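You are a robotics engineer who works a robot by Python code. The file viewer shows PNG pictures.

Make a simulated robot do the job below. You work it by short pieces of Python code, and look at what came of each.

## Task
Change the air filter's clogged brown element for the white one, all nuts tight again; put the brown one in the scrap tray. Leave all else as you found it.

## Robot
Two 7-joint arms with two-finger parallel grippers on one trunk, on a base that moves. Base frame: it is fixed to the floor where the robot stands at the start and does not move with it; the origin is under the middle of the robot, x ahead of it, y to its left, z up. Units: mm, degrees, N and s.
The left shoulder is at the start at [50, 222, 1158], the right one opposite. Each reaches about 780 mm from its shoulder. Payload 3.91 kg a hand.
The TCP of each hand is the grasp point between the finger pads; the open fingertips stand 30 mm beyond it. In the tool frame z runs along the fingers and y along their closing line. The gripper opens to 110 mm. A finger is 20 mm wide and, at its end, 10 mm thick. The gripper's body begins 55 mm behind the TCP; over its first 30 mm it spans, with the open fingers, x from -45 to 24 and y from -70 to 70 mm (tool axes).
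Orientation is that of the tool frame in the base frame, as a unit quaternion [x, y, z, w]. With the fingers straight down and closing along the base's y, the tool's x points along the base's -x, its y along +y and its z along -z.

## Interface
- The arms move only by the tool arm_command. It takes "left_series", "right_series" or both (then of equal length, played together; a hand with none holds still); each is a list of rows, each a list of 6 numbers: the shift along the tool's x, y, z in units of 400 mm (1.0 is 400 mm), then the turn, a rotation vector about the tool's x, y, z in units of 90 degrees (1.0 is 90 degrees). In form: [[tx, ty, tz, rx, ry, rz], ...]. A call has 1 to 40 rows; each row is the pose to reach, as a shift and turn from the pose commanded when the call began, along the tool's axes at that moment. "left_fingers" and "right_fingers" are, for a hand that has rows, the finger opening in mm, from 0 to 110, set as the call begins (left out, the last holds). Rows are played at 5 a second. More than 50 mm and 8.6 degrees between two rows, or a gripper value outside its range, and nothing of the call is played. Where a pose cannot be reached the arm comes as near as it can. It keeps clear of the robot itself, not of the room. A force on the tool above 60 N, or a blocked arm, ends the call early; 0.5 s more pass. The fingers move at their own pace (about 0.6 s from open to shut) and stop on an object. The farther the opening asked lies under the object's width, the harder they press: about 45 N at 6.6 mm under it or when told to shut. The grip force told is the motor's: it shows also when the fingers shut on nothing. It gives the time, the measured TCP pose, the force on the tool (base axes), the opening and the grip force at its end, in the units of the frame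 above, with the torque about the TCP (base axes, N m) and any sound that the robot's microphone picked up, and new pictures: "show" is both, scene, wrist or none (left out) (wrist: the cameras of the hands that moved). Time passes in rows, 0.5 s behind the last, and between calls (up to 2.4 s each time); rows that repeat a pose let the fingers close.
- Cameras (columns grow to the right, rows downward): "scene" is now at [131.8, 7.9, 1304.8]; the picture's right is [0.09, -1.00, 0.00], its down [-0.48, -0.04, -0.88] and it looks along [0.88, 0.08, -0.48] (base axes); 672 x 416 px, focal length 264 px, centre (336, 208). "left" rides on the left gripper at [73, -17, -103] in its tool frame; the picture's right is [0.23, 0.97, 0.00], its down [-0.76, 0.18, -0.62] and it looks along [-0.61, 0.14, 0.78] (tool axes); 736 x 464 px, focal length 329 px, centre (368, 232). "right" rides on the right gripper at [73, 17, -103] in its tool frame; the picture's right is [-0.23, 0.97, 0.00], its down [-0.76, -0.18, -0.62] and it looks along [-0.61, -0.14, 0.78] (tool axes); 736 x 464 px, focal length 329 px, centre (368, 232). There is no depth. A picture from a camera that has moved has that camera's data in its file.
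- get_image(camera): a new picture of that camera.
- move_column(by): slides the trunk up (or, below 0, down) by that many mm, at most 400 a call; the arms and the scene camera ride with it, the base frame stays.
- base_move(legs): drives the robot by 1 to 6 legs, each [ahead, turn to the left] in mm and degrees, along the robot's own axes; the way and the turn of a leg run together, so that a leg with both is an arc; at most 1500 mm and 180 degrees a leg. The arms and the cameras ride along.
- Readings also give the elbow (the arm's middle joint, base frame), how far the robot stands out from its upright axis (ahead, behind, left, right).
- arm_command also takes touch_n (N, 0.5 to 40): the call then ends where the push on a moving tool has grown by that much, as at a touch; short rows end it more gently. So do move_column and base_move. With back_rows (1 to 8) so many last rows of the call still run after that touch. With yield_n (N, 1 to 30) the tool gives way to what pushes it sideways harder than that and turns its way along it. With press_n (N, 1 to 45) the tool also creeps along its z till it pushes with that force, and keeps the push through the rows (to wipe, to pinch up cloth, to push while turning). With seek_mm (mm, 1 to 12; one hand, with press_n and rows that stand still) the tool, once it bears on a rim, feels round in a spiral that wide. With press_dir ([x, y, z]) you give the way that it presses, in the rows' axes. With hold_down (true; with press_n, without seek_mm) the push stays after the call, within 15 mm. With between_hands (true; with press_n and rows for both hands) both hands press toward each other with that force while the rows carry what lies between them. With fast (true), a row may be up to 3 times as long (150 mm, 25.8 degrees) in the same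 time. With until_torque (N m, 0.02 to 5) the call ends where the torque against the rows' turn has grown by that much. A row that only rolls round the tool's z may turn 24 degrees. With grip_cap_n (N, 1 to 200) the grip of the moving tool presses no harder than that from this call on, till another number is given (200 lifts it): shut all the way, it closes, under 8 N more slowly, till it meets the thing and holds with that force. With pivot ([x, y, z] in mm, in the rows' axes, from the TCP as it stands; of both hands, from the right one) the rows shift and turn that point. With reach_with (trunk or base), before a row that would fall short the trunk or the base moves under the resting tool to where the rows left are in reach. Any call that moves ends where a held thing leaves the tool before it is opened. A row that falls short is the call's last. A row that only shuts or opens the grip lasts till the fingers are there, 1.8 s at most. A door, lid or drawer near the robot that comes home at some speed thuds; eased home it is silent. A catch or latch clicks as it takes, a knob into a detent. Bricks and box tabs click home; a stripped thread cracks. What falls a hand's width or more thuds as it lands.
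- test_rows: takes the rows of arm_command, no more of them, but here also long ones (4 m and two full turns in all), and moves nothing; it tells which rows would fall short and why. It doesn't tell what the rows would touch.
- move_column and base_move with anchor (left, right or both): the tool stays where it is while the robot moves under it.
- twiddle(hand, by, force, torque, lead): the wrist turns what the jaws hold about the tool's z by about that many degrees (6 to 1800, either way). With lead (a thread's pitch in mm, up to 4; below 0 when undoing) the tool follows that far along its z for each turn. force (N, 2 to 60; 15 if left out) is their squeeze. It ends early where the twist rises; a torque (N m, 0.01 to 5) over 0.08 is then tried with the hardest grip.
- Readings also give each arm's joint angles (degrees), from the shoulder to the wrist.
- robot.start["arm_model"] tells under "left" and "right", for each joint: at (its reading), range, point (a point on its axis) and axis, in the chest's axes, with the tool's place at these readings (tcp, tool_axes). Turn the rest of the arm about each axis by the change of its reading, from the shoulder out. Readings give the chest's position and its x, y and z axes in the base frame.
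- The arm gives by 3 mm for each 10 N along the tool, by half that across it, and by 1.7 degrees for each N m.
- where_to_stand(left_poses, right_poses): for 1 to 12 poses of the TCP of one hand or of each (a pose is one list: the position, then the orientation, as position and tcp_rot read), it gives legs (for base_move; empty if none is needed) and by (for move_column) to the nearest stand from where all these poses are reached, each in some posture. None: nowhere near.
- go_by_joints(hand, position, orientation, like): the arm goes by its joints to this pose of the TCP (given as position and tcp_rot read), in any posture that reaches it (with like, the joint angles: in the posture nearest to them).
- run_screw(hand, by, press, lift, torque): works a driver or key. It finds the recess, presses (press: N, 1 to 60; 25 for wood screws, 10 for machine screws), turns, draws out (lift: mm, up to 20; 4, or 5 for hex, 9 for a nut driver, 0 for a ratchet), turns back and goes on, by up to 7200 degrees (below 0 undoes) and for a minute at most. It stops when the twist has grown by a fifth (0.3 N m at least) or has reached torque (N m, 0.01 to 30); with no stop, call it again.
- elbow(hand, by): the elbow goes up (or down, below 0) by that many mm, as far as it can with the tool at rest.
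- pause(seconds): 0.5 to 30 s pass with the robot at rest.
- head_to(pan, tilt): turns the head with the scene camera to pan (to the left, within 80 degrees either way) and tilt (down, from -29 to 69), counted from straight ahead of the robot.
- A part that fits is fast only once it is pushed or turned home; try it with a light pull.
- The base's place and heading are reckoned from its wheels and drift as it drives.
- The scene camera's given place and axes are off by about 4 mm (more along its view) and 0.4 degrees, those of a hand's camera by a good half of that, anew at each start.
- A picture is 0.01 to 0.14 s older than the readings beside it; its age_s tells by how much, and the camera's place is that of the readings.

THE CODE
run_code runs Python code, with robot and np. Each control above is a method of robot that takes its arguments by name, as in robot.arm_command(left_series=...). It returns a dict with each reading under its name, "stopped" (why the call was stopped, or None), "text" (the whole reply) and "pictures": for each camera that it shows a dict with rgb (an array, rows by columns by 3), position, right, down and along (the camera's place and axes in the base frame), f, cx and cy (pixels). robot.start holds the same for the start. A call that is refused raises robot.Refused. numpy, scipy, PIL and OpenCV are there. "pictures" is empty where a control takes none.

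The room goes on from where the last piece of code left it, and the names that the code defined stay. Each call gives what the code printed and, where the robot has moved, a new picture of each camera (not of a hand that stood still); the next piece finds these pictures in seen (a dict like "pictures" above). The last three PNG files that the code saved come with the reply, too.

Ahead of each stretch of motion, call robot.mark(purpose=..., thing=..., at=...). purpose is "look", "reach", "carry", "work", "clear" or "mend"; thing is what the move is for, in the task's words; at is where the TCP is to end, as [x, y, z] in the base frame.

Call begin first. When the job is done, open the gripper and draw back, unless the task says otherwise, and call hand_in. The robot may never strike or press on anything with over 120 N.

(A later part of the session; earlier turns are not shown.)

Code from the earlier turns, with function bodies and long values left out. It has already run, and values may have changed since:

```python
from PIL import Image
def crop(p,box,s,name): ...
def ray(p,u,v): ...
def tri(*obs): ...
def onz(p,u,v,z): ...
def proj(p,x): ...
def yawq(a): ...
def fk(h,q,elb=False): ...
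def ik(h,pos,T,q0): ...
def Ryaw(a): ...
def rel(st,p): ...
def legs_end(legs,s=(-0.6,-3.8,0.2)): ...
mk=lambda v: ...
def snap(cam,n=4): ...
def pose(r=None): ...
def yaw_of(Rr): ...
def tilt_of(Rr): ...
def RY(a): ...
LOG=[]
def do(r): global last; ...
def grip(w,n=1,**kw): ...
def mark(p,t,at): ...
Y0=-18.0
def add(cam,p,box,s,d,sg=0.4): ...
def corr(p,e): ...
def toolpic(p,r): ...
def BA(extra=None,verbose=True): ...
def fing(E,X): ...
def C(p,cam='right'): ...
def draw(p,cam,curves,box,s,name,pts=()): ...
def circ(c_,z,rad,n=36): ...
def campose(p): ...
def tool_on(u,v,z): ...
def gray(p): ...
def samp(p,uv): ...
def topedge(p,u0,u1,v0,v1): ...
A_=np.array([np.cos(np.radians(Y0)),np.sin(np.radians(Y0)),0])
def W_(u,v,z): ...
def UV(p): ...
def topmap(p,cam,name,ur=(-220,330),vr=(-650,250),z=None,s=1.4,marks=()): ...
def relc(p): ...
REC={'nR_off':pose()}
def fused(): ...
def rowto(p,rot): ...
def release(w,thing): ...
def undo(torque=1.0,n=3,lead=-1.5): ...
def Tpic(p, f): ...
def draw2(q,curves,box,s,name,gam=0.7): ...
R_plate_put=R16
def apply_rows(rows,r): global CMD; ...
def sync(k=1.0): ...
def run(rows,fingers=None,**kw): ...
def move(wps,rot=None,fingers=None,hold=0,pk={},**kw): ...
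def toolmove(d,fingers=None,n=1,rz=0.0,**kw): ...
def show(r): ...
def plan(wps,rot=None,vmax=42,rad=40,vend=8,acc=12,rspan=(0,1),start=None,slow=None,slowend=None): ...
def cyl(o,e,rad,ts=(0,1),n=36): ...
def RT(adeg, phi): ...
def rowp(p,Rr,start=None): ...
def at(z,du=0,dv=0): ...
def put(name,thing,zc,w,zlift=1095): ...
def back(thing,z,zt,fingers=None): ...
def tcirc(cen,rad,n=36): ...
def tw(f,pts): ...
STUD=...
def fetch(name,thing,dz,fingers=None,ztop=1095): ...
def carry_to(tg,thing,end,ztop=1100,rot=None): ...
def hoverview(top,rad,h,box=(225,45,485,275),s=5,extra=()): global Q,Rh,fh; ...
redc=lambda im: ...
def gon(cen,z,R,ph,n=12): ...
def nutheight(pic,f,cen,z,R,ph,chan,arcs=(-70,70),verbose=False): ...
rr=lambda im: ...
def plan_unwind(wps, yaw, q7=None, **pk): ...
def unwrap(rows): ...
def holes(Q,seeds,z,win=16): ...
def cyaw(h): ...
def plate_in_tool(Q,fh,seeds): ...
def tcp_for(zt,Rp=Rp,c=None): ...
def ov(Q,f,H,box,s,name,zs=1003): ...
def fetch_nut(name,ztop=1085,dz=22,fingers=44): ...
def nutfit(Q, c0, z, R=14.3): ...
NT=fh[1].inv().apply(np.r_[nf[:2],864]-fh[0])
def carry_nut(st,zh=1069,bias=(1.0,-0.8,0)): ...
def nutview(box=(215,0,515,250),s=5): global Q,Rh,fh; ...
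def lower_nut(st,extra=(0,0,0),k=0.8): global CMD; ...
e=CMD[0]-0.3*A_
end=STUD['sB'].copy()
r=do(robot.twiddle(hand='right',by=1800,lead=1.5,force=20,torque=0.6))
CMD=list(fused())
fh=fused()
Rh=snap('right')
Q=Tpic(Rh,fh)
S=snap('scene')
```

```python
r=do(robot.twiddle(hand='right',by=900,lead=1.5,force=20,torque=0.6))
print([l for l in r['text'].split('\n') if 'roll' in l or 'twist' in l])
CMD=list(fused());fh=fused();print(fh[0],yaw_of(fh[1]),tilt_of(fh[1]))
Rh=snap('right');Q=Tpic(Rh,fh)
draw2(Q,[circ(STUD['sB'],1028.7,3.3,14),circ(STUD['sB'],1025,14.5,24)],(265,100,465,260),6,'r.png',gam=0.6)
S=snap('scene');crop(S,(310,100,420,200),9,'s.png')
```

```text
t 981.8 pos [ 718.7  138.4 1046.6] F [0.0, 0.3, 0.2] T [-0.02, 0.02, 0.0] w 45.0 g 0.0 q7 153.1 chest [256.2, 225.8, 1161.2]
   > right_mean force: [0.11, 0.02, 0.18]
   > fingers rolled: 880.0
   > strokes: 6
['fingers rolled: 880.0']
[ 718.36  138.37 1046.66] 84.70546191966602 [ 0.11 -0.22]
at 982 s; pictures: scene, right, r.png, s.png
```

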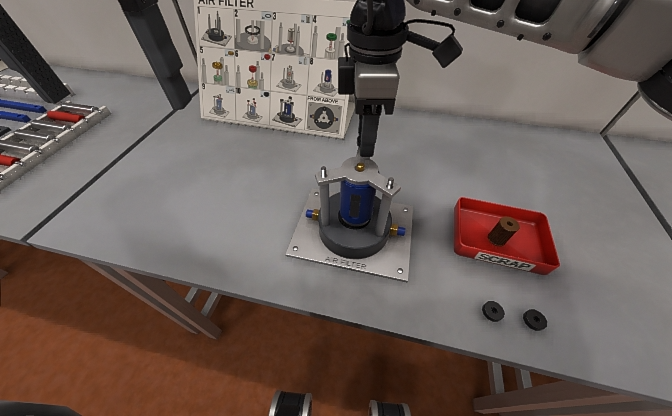

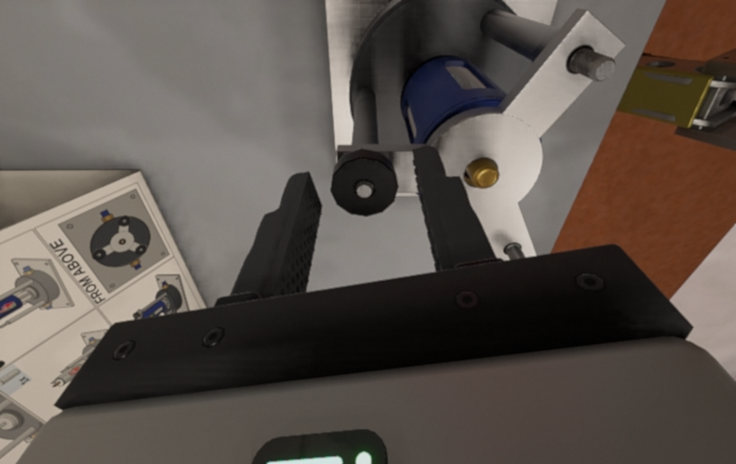

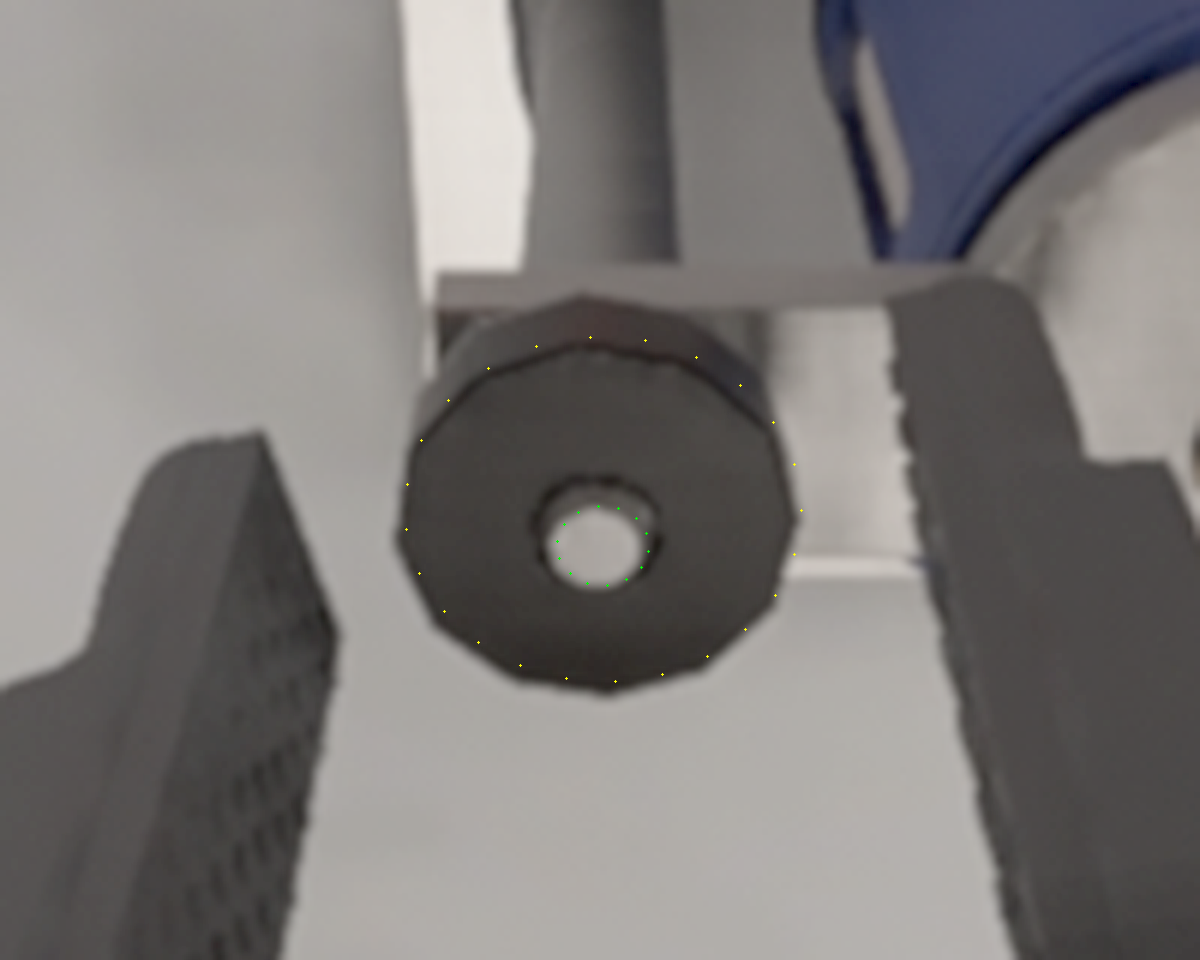

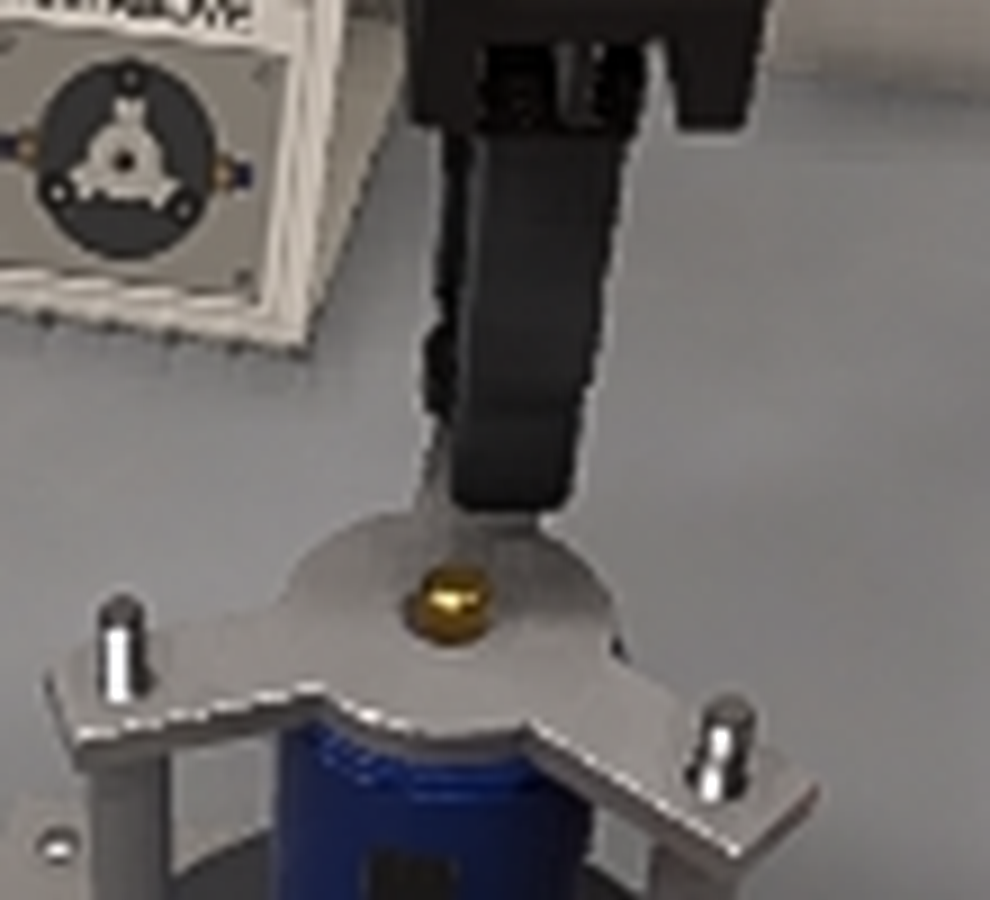

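```python
print(r['text'])
for i,L in enumerate(LOG):
    if (20<L['time']<60) or (730<L['time']<800) or 'sound' in L['text'].lower():
        print(i,L['time'],L['stopped'],np.round(L['right_position'],1),np.round(L['right_torque'],2),L['right_grip_width'],round(L['right_joint angles'][6],1),L.get('fingers rolled'),L.get('strokes'),[l for l in L['text'].split('\n') if 'sound' in l.lower() or 'heard' in l.lower()])
```

```text
time: 981.8
left_position: [620.9, 394.7, 1182.0]
left_tcp_rot: [0.086, 0.996, -0.001, -0.001]
left_wrist_force: [-0.6, -0.3, -0.4]
left_mean force: [0.17, -0.09, -0.06]
left_torque: [-0.02, 0.01, 0.04]
left_grip_width: 109.9
left_grasp_force: 0.0
left_joint angles: [-15.7, 133.6, 42.6, 114.2, -44.1, 88.6, -133.7]
left_elbow: [451.9, 622.7, 1363.0]
right_position: [718.7, 138.4, 1046.6]
right_tcp_rot: [-0.674, 0.739, -0.002, -0.001]
right_wrist_force: [0.0, 0.3, 0.2]
right_mean force: [0.11, 0.02, 0.18]
right_torque: [-0.02, 0.02, 0.0]
right_grip_width: 45.0
right_grasp_force: 0.0
right_joint angles: [98.0, 11.8, -87.0, 78.7, -83.3, 96.2, 153.1]
right_elbow: [550.1, -90.6, 1202.9]
trunk travel left (down, up): [-403.0, 79.0]
robot x, y, heading: [256.4, 226.0, -9.5]
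stands out: [528.0, 293.0, 502.0, 323.0]
chest position: [256.2, 225.8, 1161.2]
chest axes: [[0.9854, -0.17, 0.0], [0.17, 0.9854, 0.0], [0.0, 0.0, 1.0]]
head pan, tilt: [4.9, 50.0]
fingers rolled: 880.0
strokes: 6
2 41.7 None [ 625.2  116.9 1047.7] [ 0.02 -0.01  0.01] 45.2 -88.7 -360.0 3 []
117 738.9 None [ 668.2  153.8 1009.5] [0.01 0.   0.01] 41.7 171.9 1180.0 7 []
118 783.9 the twist at the wrist rose to the torque asked for [ 666.2  154.6 1008.6] [ 0.03 -0.02  0.02] 41.8 132.0 500.0 5 []
119 784.5 None [ 666.1  154.6 1008.6] [-0.09  0.07 -0.02] 25.1 132.0 None None []
120 788.7 stopped in row 8 (right hand): the torque grew by the amount asked; the commanded pose is now the measured one [ 666.2  154.7 1008.5] [ 0.01 -0.04  0.  ] 25.1 145.1 None None []
121 789.2 None [ 666.2  154.6 1008.5] [-0.02  0.   -0.03] 39.9 145.1 None None []
122 796.4 None [ 774.6  -99.8 1009.6] [-0.01 -0.04  0.  ] 39.9 -140.4 None None []
123 798.6 None [770.6 -98.8 943.1] [ 0.02 -0.01  0.02] 64.1 -139.4 None None []
124 799.1 None [770.4 -98.9 942.9] [-0.01 -0.04  0.02] 50.3 -139.4 None None []
at 982 s; pictures: none, as the robot has not moved
```

```python
def nutangle(Q,c0,z):
    from scipy.ndimage import map_coordinates
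    im=np.asarray(Q['rgb']).astype(float).mean(2);cam=Q['position']
    tow=np.arctan2(cam[1]-c0[1],cam[0]-c0[0]);an=tow+np.radians(np.arange(110,251,2));rr=[]
    for a in an:
        rs=np.arange(11,18,0.05);uv=np.array([proj(Q,np.array([c0[0]+r_*np.cos(a),c0[1]+r_*np.sin(a),z])) for r_ in rs])
        val=map_coordinates(im,[uv[:,1]-0.5,uv[:,0]-0.5],order=3);gr=np.clip(np.gradient(val),0,None)**2;rr.append((gr*rs).sum()/gr.sum())
    rr=np.array(rr);A=np.c_[np.ones_like(an),np.cos(an),np.sin(an),np.cos(12*an),np.sin(12*an)]
    s=np.linalg.lstsq(A,rr,rcond=None)[0]
    return np.degrees(np.arctan2(s[4],s[3]))/12%30,np.hypot(s[3],s[4]),s[:3]
nf=nutfit(Q,STUD['sB'],1026);print(nf,nf[:2]-fh[0][:2])
print(nutangle(Q,nf,1026))
for u,v in [(590,347),(397,540),(797,520),(608,694),(520,684),(706,670)]:
    p=onz(Q,265+u/6,100+v/6,1026);print(np.degrees(np.arctan2(p[1]-nf[1],p[0]-nf[0]))%30,np.linalg.norm(p[:2]-nf[:2]))
print(yaw_of(fh[1]),fh[1].apply([0,1,0]))
print(LOG[119]['text'][-900:]);print(LOG[120]['text'][-1200:])
```

```text
[718.41 137.41  14.57] [ 0.06 -0.96]
(np.float64(15.585592120139195), np.float64(0.19614407638747258), array([14.59, -0.03,  0.03]))
12.676100183006625 14.620978894236778
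14.404293876702466 14.560956335801613
15.570095323884686 14.71852366080452
15.130320020089187 14.563270450019
18.11252981951587 14.826569001945652
16.154276299728267 14.8835106631574
84.70546191966602 [-1.    0.09 -0.  ]
 0.0]
left_mean force: [-0.24, 0.29, -0.11]
left_torque: [-0.04, 0.02, 0.04]
left_grip_width: 109.9
left_grasp_force: 0.2
left_joint angles: [-15.8, 133.5, 42.8, 114.2, -44.2, 88.8, -133.6]
left_elbow: [447.7, 625.3, 1363.4]
right_position: [666.1, 154.6, 1008.6]
right_tcp_rot: [0.855, -0.519, -0.004, -0.002]
right_wrist_force: [0.4, 0.6, 0.0]
right_mean force: [0.04, -0.06, 0.15]
right_torque: [-0.09, 0.07, -0.02]
right_grip_width: 25.1
right_grasp_force: 45.5
right_joint angles: [90.5, 14.6, -83.5, 93.6, -88.8, 96.3, 132.0]
right_elbow: [547.2, -105.1, 1163.0]
right joints allow a turn about the tool's z of: [40.0, -300.0]
trunk travel left (down, up): [-403.0, 80.0]
robot x, y, heading: [256.4, 226.0, -9.5]
stands out: [475.0, 293.0, 502.0, 334.0]
chest position: [255.6, 225.2, 1159.4]
chest axes: [[0.9854, -0.17, 0.0], [0.17, 0.9854, 0.0], [0.0, 0.0, 1.0]]
head pan, tilt: [4.9, 50.0]
time: 788.7
left_position: [620.8, 394.7, 1182.0]
left_tcp_rot: [0.086, 0.996, -0.001, -0.001]
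left_wrist_force: [-0.3, -0.2, -0.3]
left_torque: [0.03, -0.01, -0.01]
left_grip_width: 109.9
left_grasp_force: 0.1
left_joint angles: [-15.8, 133.5, 42.8, 114.2, -44.2, 88.8, -133.6]
left_elbow: [447.7, 625.3, 1363.4]
right_position: [666.2, 154.7, 1008.5]
right_tcp_rot: [0.789, -0.614, -0.002, -0.001]
right_wrist_force: [-1.2, 0.7, 0.5]
right_torque: [0.01, -0.04, 0.0]
right_grip_width: 25.1
right_grasp_force: 45.3
right_joint angles: [90.6, 14.5, -83.6, 93.6, -88.8, 96.3, 145.1]
right_elbow: [547.2, -105.1, 1163.0]
right joints allow a turn about the tool's z of: [20.0, -310.0]
trunk travel left (down, up): [-403.0, 80.0]
robot x, y, heading: [256.4, 226.0, -9.5]
stands out: [477.0, 293.0, 502.0, 333.0]
chest position: [255.5, 225.3, 1159.4]
chest axes: [[0.9854, -0.17, 0.0], [0.17, 0.9854, 0.0], [0.0, 0.0, 1.0]]
head pan, tilt: [4.9, 50.0]
stopped in row 8 (right hand): the torque grew by the amount asked; the commanded pose is now the measured one
at 982 s; pictures: none, as the robot has not moved
```

```python
mark('work','black nut',np.r_[nf[:2],1046.0])
def regrip_flats(nf,ang,back=60,zt=1045.8,fingers=36):
    global CMD
    y=yaw_of(CMD[1]);want=(ang-15)%30
    d=back+((want-(y+back)+15)%30-15)
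    sh=CMD[1].inv().apply(np.r_[nf[:2],zt]-fh[0])
    n=max(2,int(np.ceil(abs(d)/20)))
    r=run([[float(x)/400 for x in sh*min(1,(i+1)/n)]+[0.,0.,float(-d*(i+1)/n/90)] for i in range(n)],fingers)
    return r
r=regrip_flats(nf,15.5)
r=grip(0)
fg=fused();Rg=snap('right')
r=do(robot.arm_command(right_series=[[0,0,0,0,0,2.5*(i+1)/90] for i in range(12)],until_torque=0.6))
f2=fused();R2=snap('right');print(yaw_of(fg[1]),yaw_of(f2[1]),r['right_torque'])
print(nutangle(Tpic(Rg,fg),nf,1026),nutangle(Tpic(R2,f2),nf,1026))
a=np.asarray(Rg['rgb']).astype(np.uint8);b=np.asarray(R2['rgb']).astype(np.uint8)
Image.fromarray(np.hstack([a[120:250,300:430],b[120:250,300:430]])).resize((1560,780),Image.LANCZOS).save('cmp.png')
```

```text
t 983.0 pos [ 718.5  136.4 1045.3] F [-0.3, 0.2, -0.6] T [0.02, 0.01, 0.0] w 35.8 g 0.1 q7 87.4 chest [256.2, 225.8, 1161.2]
   fused [ 717.28  136.47 1044.49] uv [55.21 -0.39] yaw 150.43 [ 0.09 -0.05] | fused-cmd [-1.13 -0.94 -1.31] -0.07
t 983.6 pos [ 718.7  136.6 1045.3] F [1.5, 1.1, -0.1] T [-0.05, 0.03, 0.04] w 27.7 g 44.8 q7 87.4 chest [256.2, 225.9, 1161.2]
   > right_mean force: [0.21, 0.42, -0.21]
t 986.1 pos [ 718.6  136.5 1045.2] F [-0.1, 1.1, 0.4] T [-0.09, 0.21, 0.01] w 27.7 g 45.7 q7 97.2 chest [256.2, 225.9, 1161.2]
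   > stopped in row 5 (right hand): the torque grew by the amount asked; the commanded pose is now the measured one
150.4381025333776 140.73884570335173 [-0.09, 0.21, 0.01]
(np.float64(18.91178325383145), np.float64(0.3507054546254063), array([16.11,  0.89, -1.4 ])) (np.float64(7.195637198595349), np.float64(0.2647135702924305), array([15.64,  0.68, -1.56]))
at 986 s; pictures: scene, right, cmp.png
```

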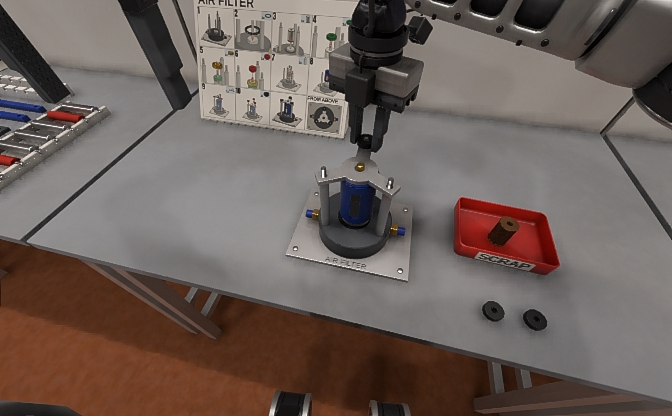

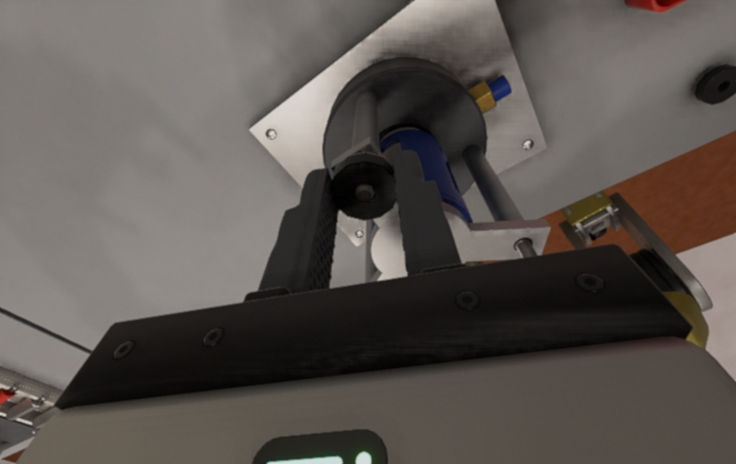

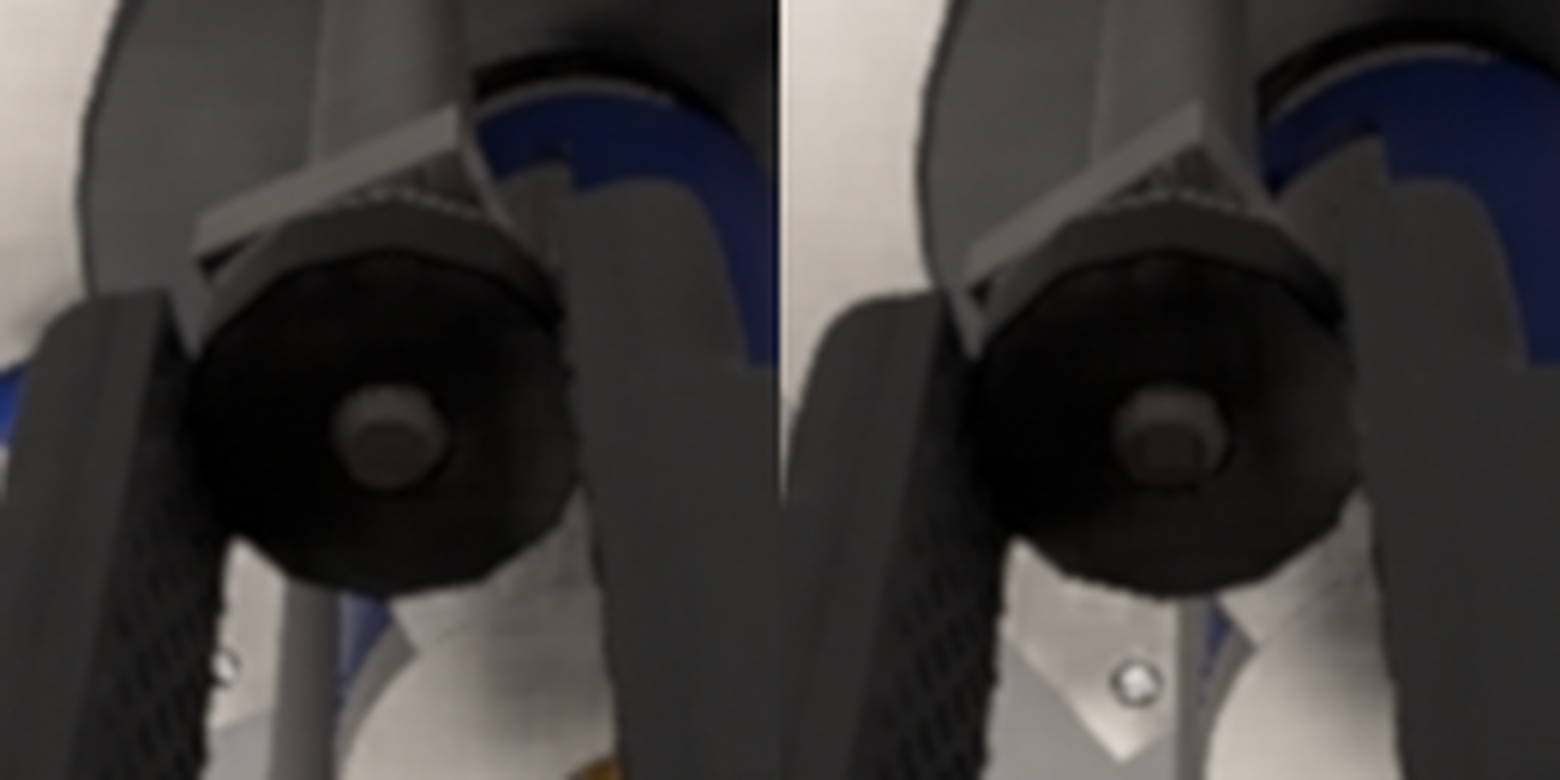

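```python
CMD=list(fused())
r=release(42,'black nut')
def goto_nut(name):
    p0=CMD[0].copy();g=REC[name+'_put'][0];mark('reach','black nut',g)
    wps=[[p0[0],p0[1],1088],W_(UV(g)[0]*0.6,-140,1078),[g[0],g[1],985],g+[0,0,22]]
    rows,d=plan_unwind(wps,Y0,rad=[25,80,70],rspan=(0.02,0.93),slowend=(10,8));rows=unwrap(rows)
    print(len(rows),d)
    return rows,g
rows,g=goto_nut('nL')
t=robot.test_rows(right_series=rows);print(t['text'][:300])
if 'every row' in t['text'] and len(rows)<=40:
    r=run(rows);assert not r['stopped']
    Rh=snap('right');fh=fused();Q=Tpic(Rh,fh)
    nf=nutfit(Q,g,864);print(nf,nf[:2]-fh[0][:2],nutangle(Q,nf,864))
    draw2(Q,[circ(np.r_[nf[:2],0],864,14.5,24),circ(np.r_[nf[:2],0],864,4,12)],(265,60,465,220),6,'r.png',gam=0.7)
    S=snap('scene');crop(S,(310,110,420,210),9,'s.png')
```

```text
t 986.6 pos [ 718.7  136.5 1045.2] F [0.1, 0.3, -0.4] T [0.01, 0.0, 0.01] w 41.7 g 0.1 q7 97.2 chest [256.2, 225.8, 1161.2]
   > right_mean force: [0.06, 0.55, 0.19]
31 201.26115429664827
every row is in reach
t 993.2 pos [ 474.7 -101.1  905.4] F [-0.2, -0.1, -1.1] T [0.0, -0.03, 0.02] w 41.7 g 0.0 q7 -113.9 chest [256.3, 224.6, 1162.3]
   fused [ 474.21 -101.8   905.34] uv [-102.34 -302.11] yaw -18.01 [-0.17  0.16] | fused-cmd [ 0.57 -2.19 -2.24] -0.01
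[471.86 -99.95  14.68] [-2.35  1.84] (np.float64(11.348386204318254), np.float64(0.1615041400598487), array([14.7 ,  0.08,  0.  ]))
at 993 s; pictures: scene, right, r.png, s.png
```

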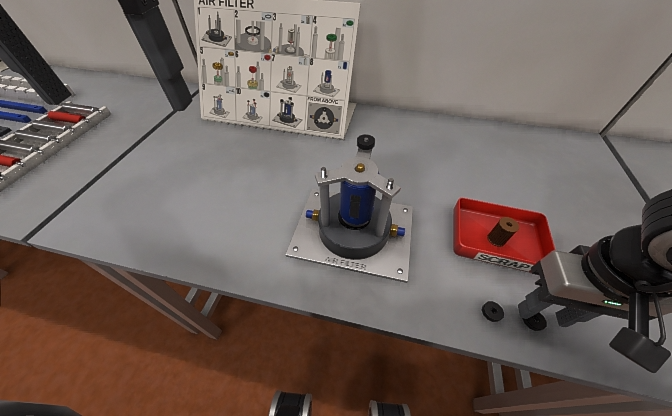

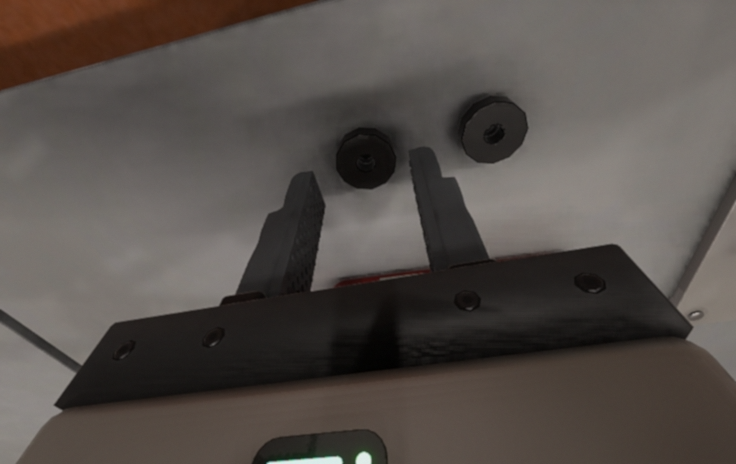

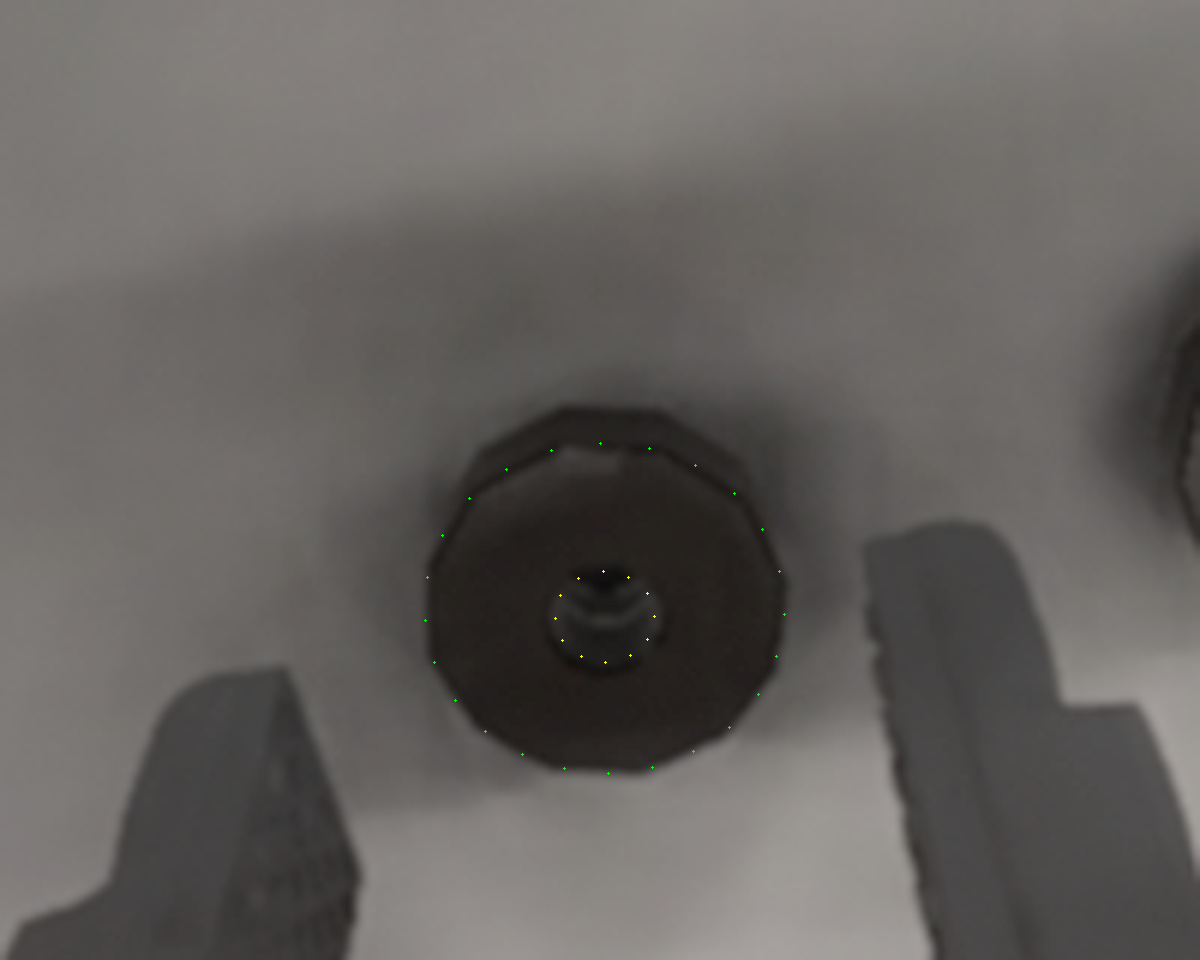

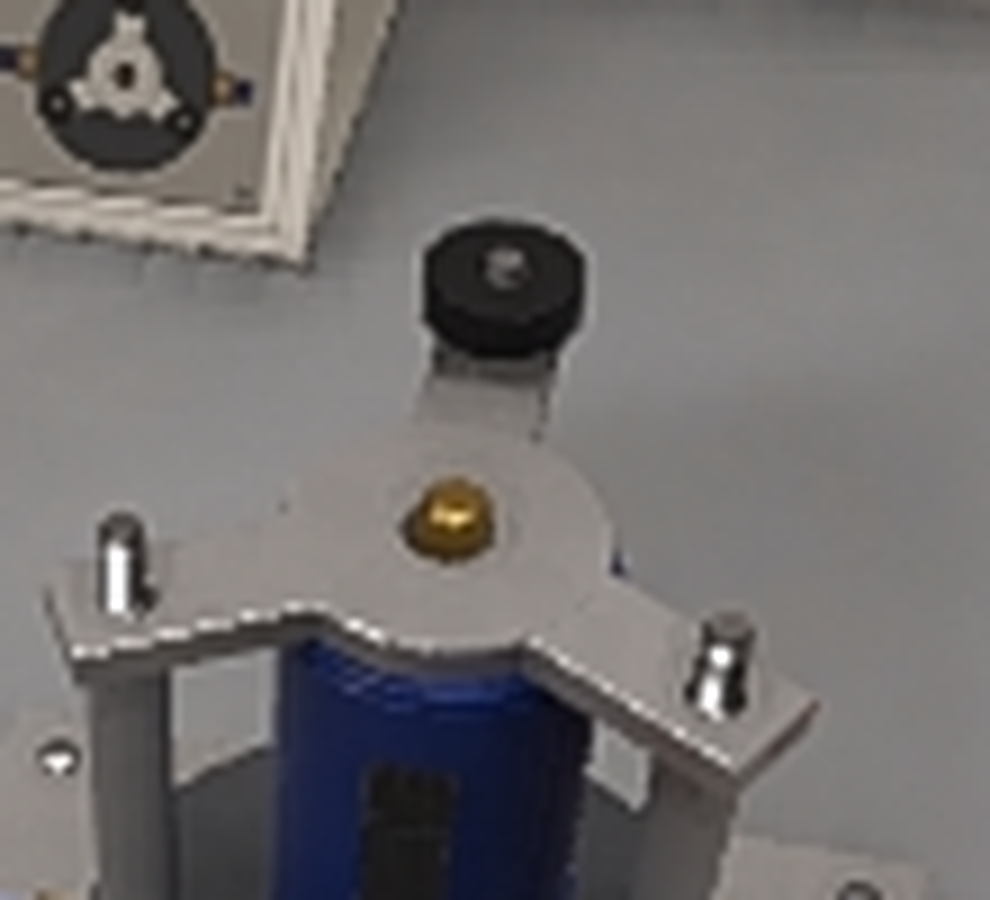

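```python
def pick_nut(nf,ang):
    global Rh,fh,Q,NT,YN
    YN=-18+((ang-15)+18+10)%30-10
    tgt=np.r_[nf[:2],884.9];d=tgt-fh[0];d[:2]*=0.9
    e=CMD[0]+d;mark('reach','black nut',tgt)
    r=move([[e[0],e[1],e[2]+13],e],YN,fingers=38,pk=dict(vmax=8,rad=4,slowend=(5,5),rspan=(0,0.8)))
    Rh=snap('right');fh=fused();Q=Tpic(Rh,fh)
    n2=nutfit(Q,tgt,864);o=fh[1].inv().apply(np.r_[n2[:2],864]-fh[0]);print('before grip',o)
    if abs(o[0])<1.5 and abs(o[1])<2 and fh[0][2]<887.5:
        r=grip(15)
        Rh=snap('right');fh=fused();Q=Tpic(Rh,fh)
        n2=nutfit(Q,fh[0],864);NT=fh[1].inv().apply(np.r_[n2[:2],864]-fh[0]);print('NT',NT,YN)
    draw2(Q,[tw(fh,tcirc(NT,14.5)),tw(fh,tcirc(NT,4,12))],(265,100,465,260),6,'r.png',gam=0.7)
pick_nut(nf,11.35)
```

```text
t 994.2 pos [473.6 -98.7 886.6] F [0.1, -0.5, 0.2] T [-0.01, 0.01, 0.01] w 37.8 g 0.1 q7 -127.4 chest [256.3, 224.6, 1162.3]
   fused [472.48 -98.89 886.27] uv [-104.88 -299.88] yaw -3.49 [-0.21  0.1 ] | fused-cmd [ 0.95 -0.94 -0.87] 0.16
before grip [ 0.49 -1.09 22.27]
t 994.8 pos [473.5 -98.6 887.1] F [0.3, 0.2, -0.6] T [-0.01, 0.01, -0.01] w 27.4 g 44.6 q7 -127.3 chest [256.3, 224.6, 1162.3]
   > right_mean force: [0.1, -0.05, 0.13]
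NT [-0.07 -0.26 23.11] -3.6499999999999986
at 995 s; pictures: scene, right, r.png
```

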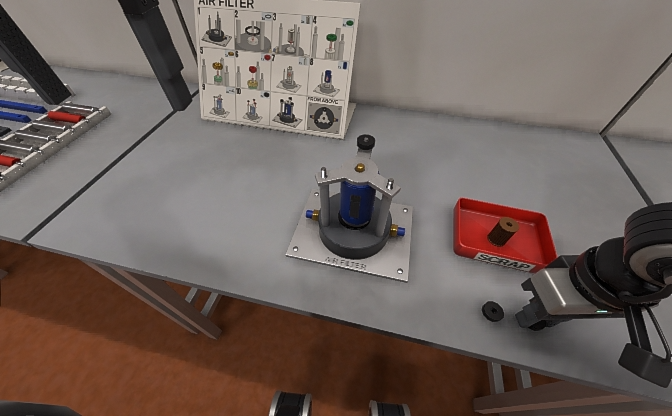

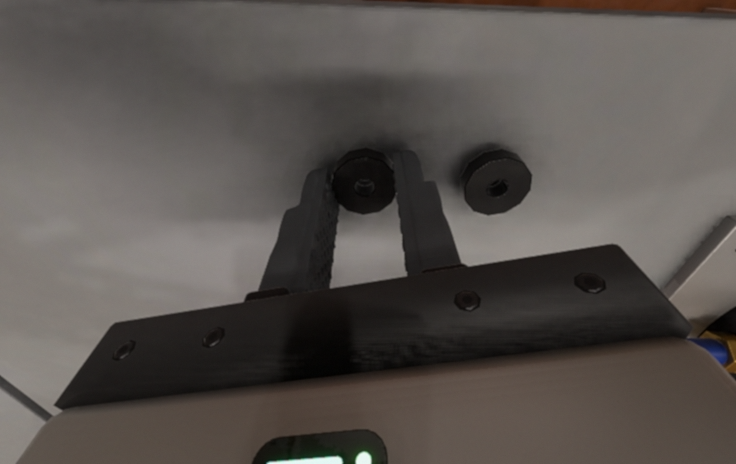

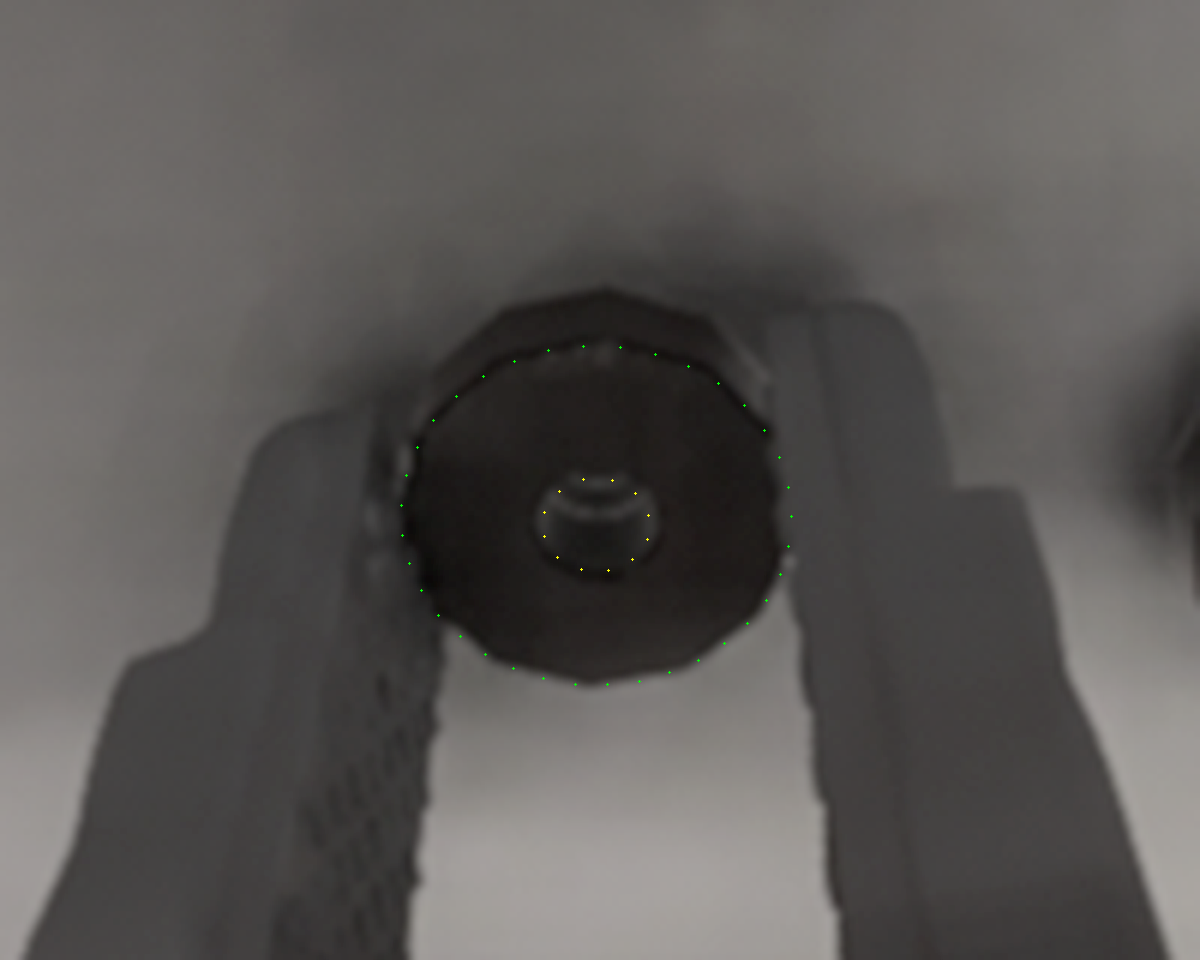

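```python
NT=np.array([0.15,-0.1,23.0])
def carry_nut(st,bias=(1.0,-0.8,0)):
    p0=CMD[0].copy();tg=STUD[st].copy()-np.array(bias)-RY(YN).apply([NT[0],NT[1],0]);tg[2]=1049+NT[2]
    end=STUD[st].copy();end[2]=1031+NT[2];mark('carry','black nut',end)
    r=move([[p0[0],p0[1],1095],[tg[0],tg[1],1095],tg],YN,pk=dict(vmax=38,acc=9,rad=[150,20],slowend=(10,5),slow=(5,8)))
    assert not r['stopped']
carry_nut('sL');nutview(box=(150,60,450,290),s=5)
print(fh[0]+fh[1].apply(NT)-STUD['sL'])
S=snap('scene');crop(S,(290,120,400,220),9,'s.png')
```

```text
t 999.3 pos [ 652.6  209.8 1069.8] F [-0.3, 0.1, -0.6] T [-0.01, -0.01, 0.01] w 27.5 g 45.2 q7 -102.7 chest [256.3, 224.0, 1161.2]
   fused [ 652.56  210.2  1069.64] uv [-29.13  49.73] yaw -3.56 [0.01 0.03] | fused-cmd [-0.77  1.13 -2.36] 0.09
[-1.77  1.95 17.94]
at 999 s; pictures: scene, right, r.png, s.png
```

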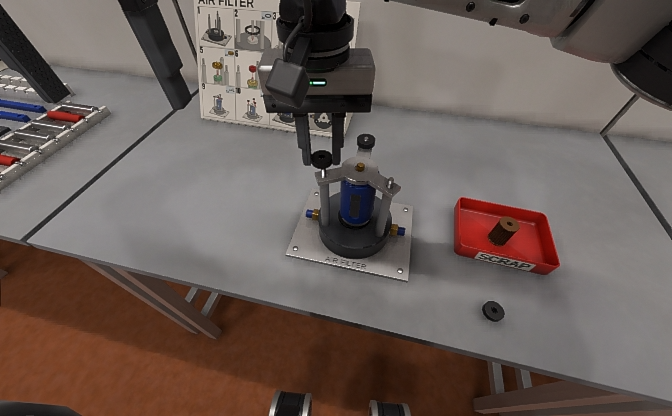

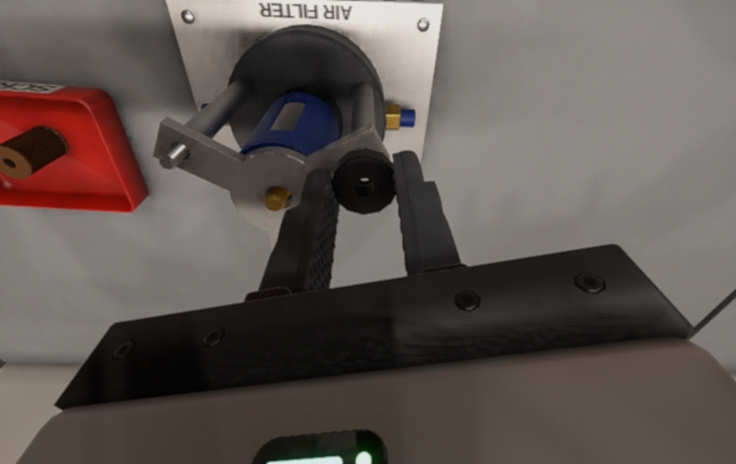

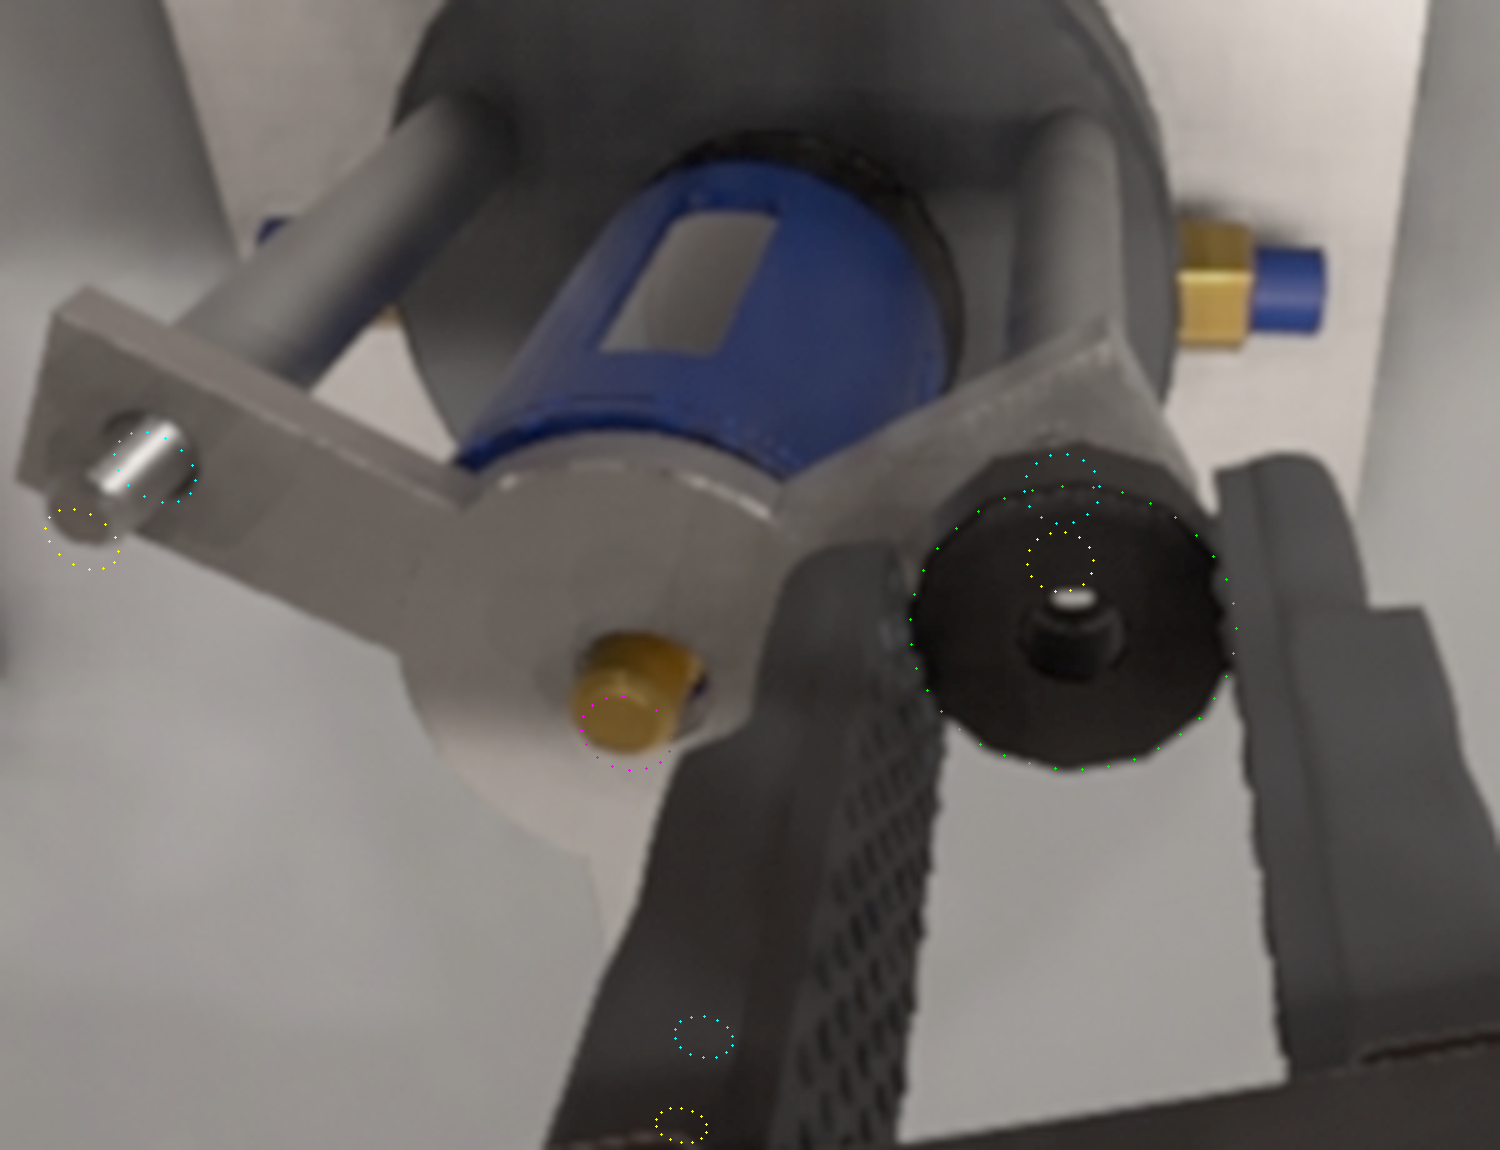

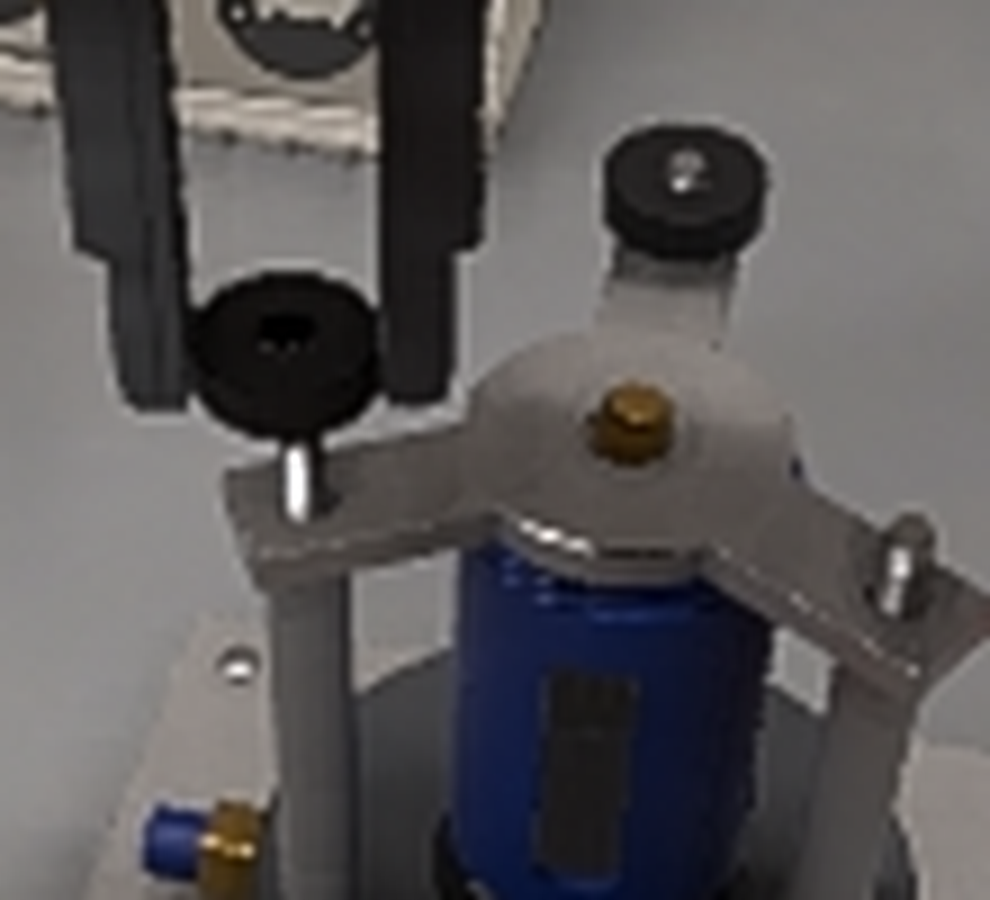

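```python
fo=REC['plate_put'];Qo=Tpic(R_plate_put,fo)
crop(R_plate_put,(190,15,530,175),5,'ro.png')
im=np.asarray(Rh['rgb']).astype(float);im=(255*(im/255)**0.8).astype(np.uint8)
Image.fromarray(im).crop((320,110,400,170)).resize((1200,900),Image.BICUBIC).save('r.png')
Image.fromarray(im).crop((145,110,225,180)).resize((1200,1050),Image.BICUBIC).save('r2.png')
```

```text
at 999 s; pictures: ro.png, r.png, r2.png
```

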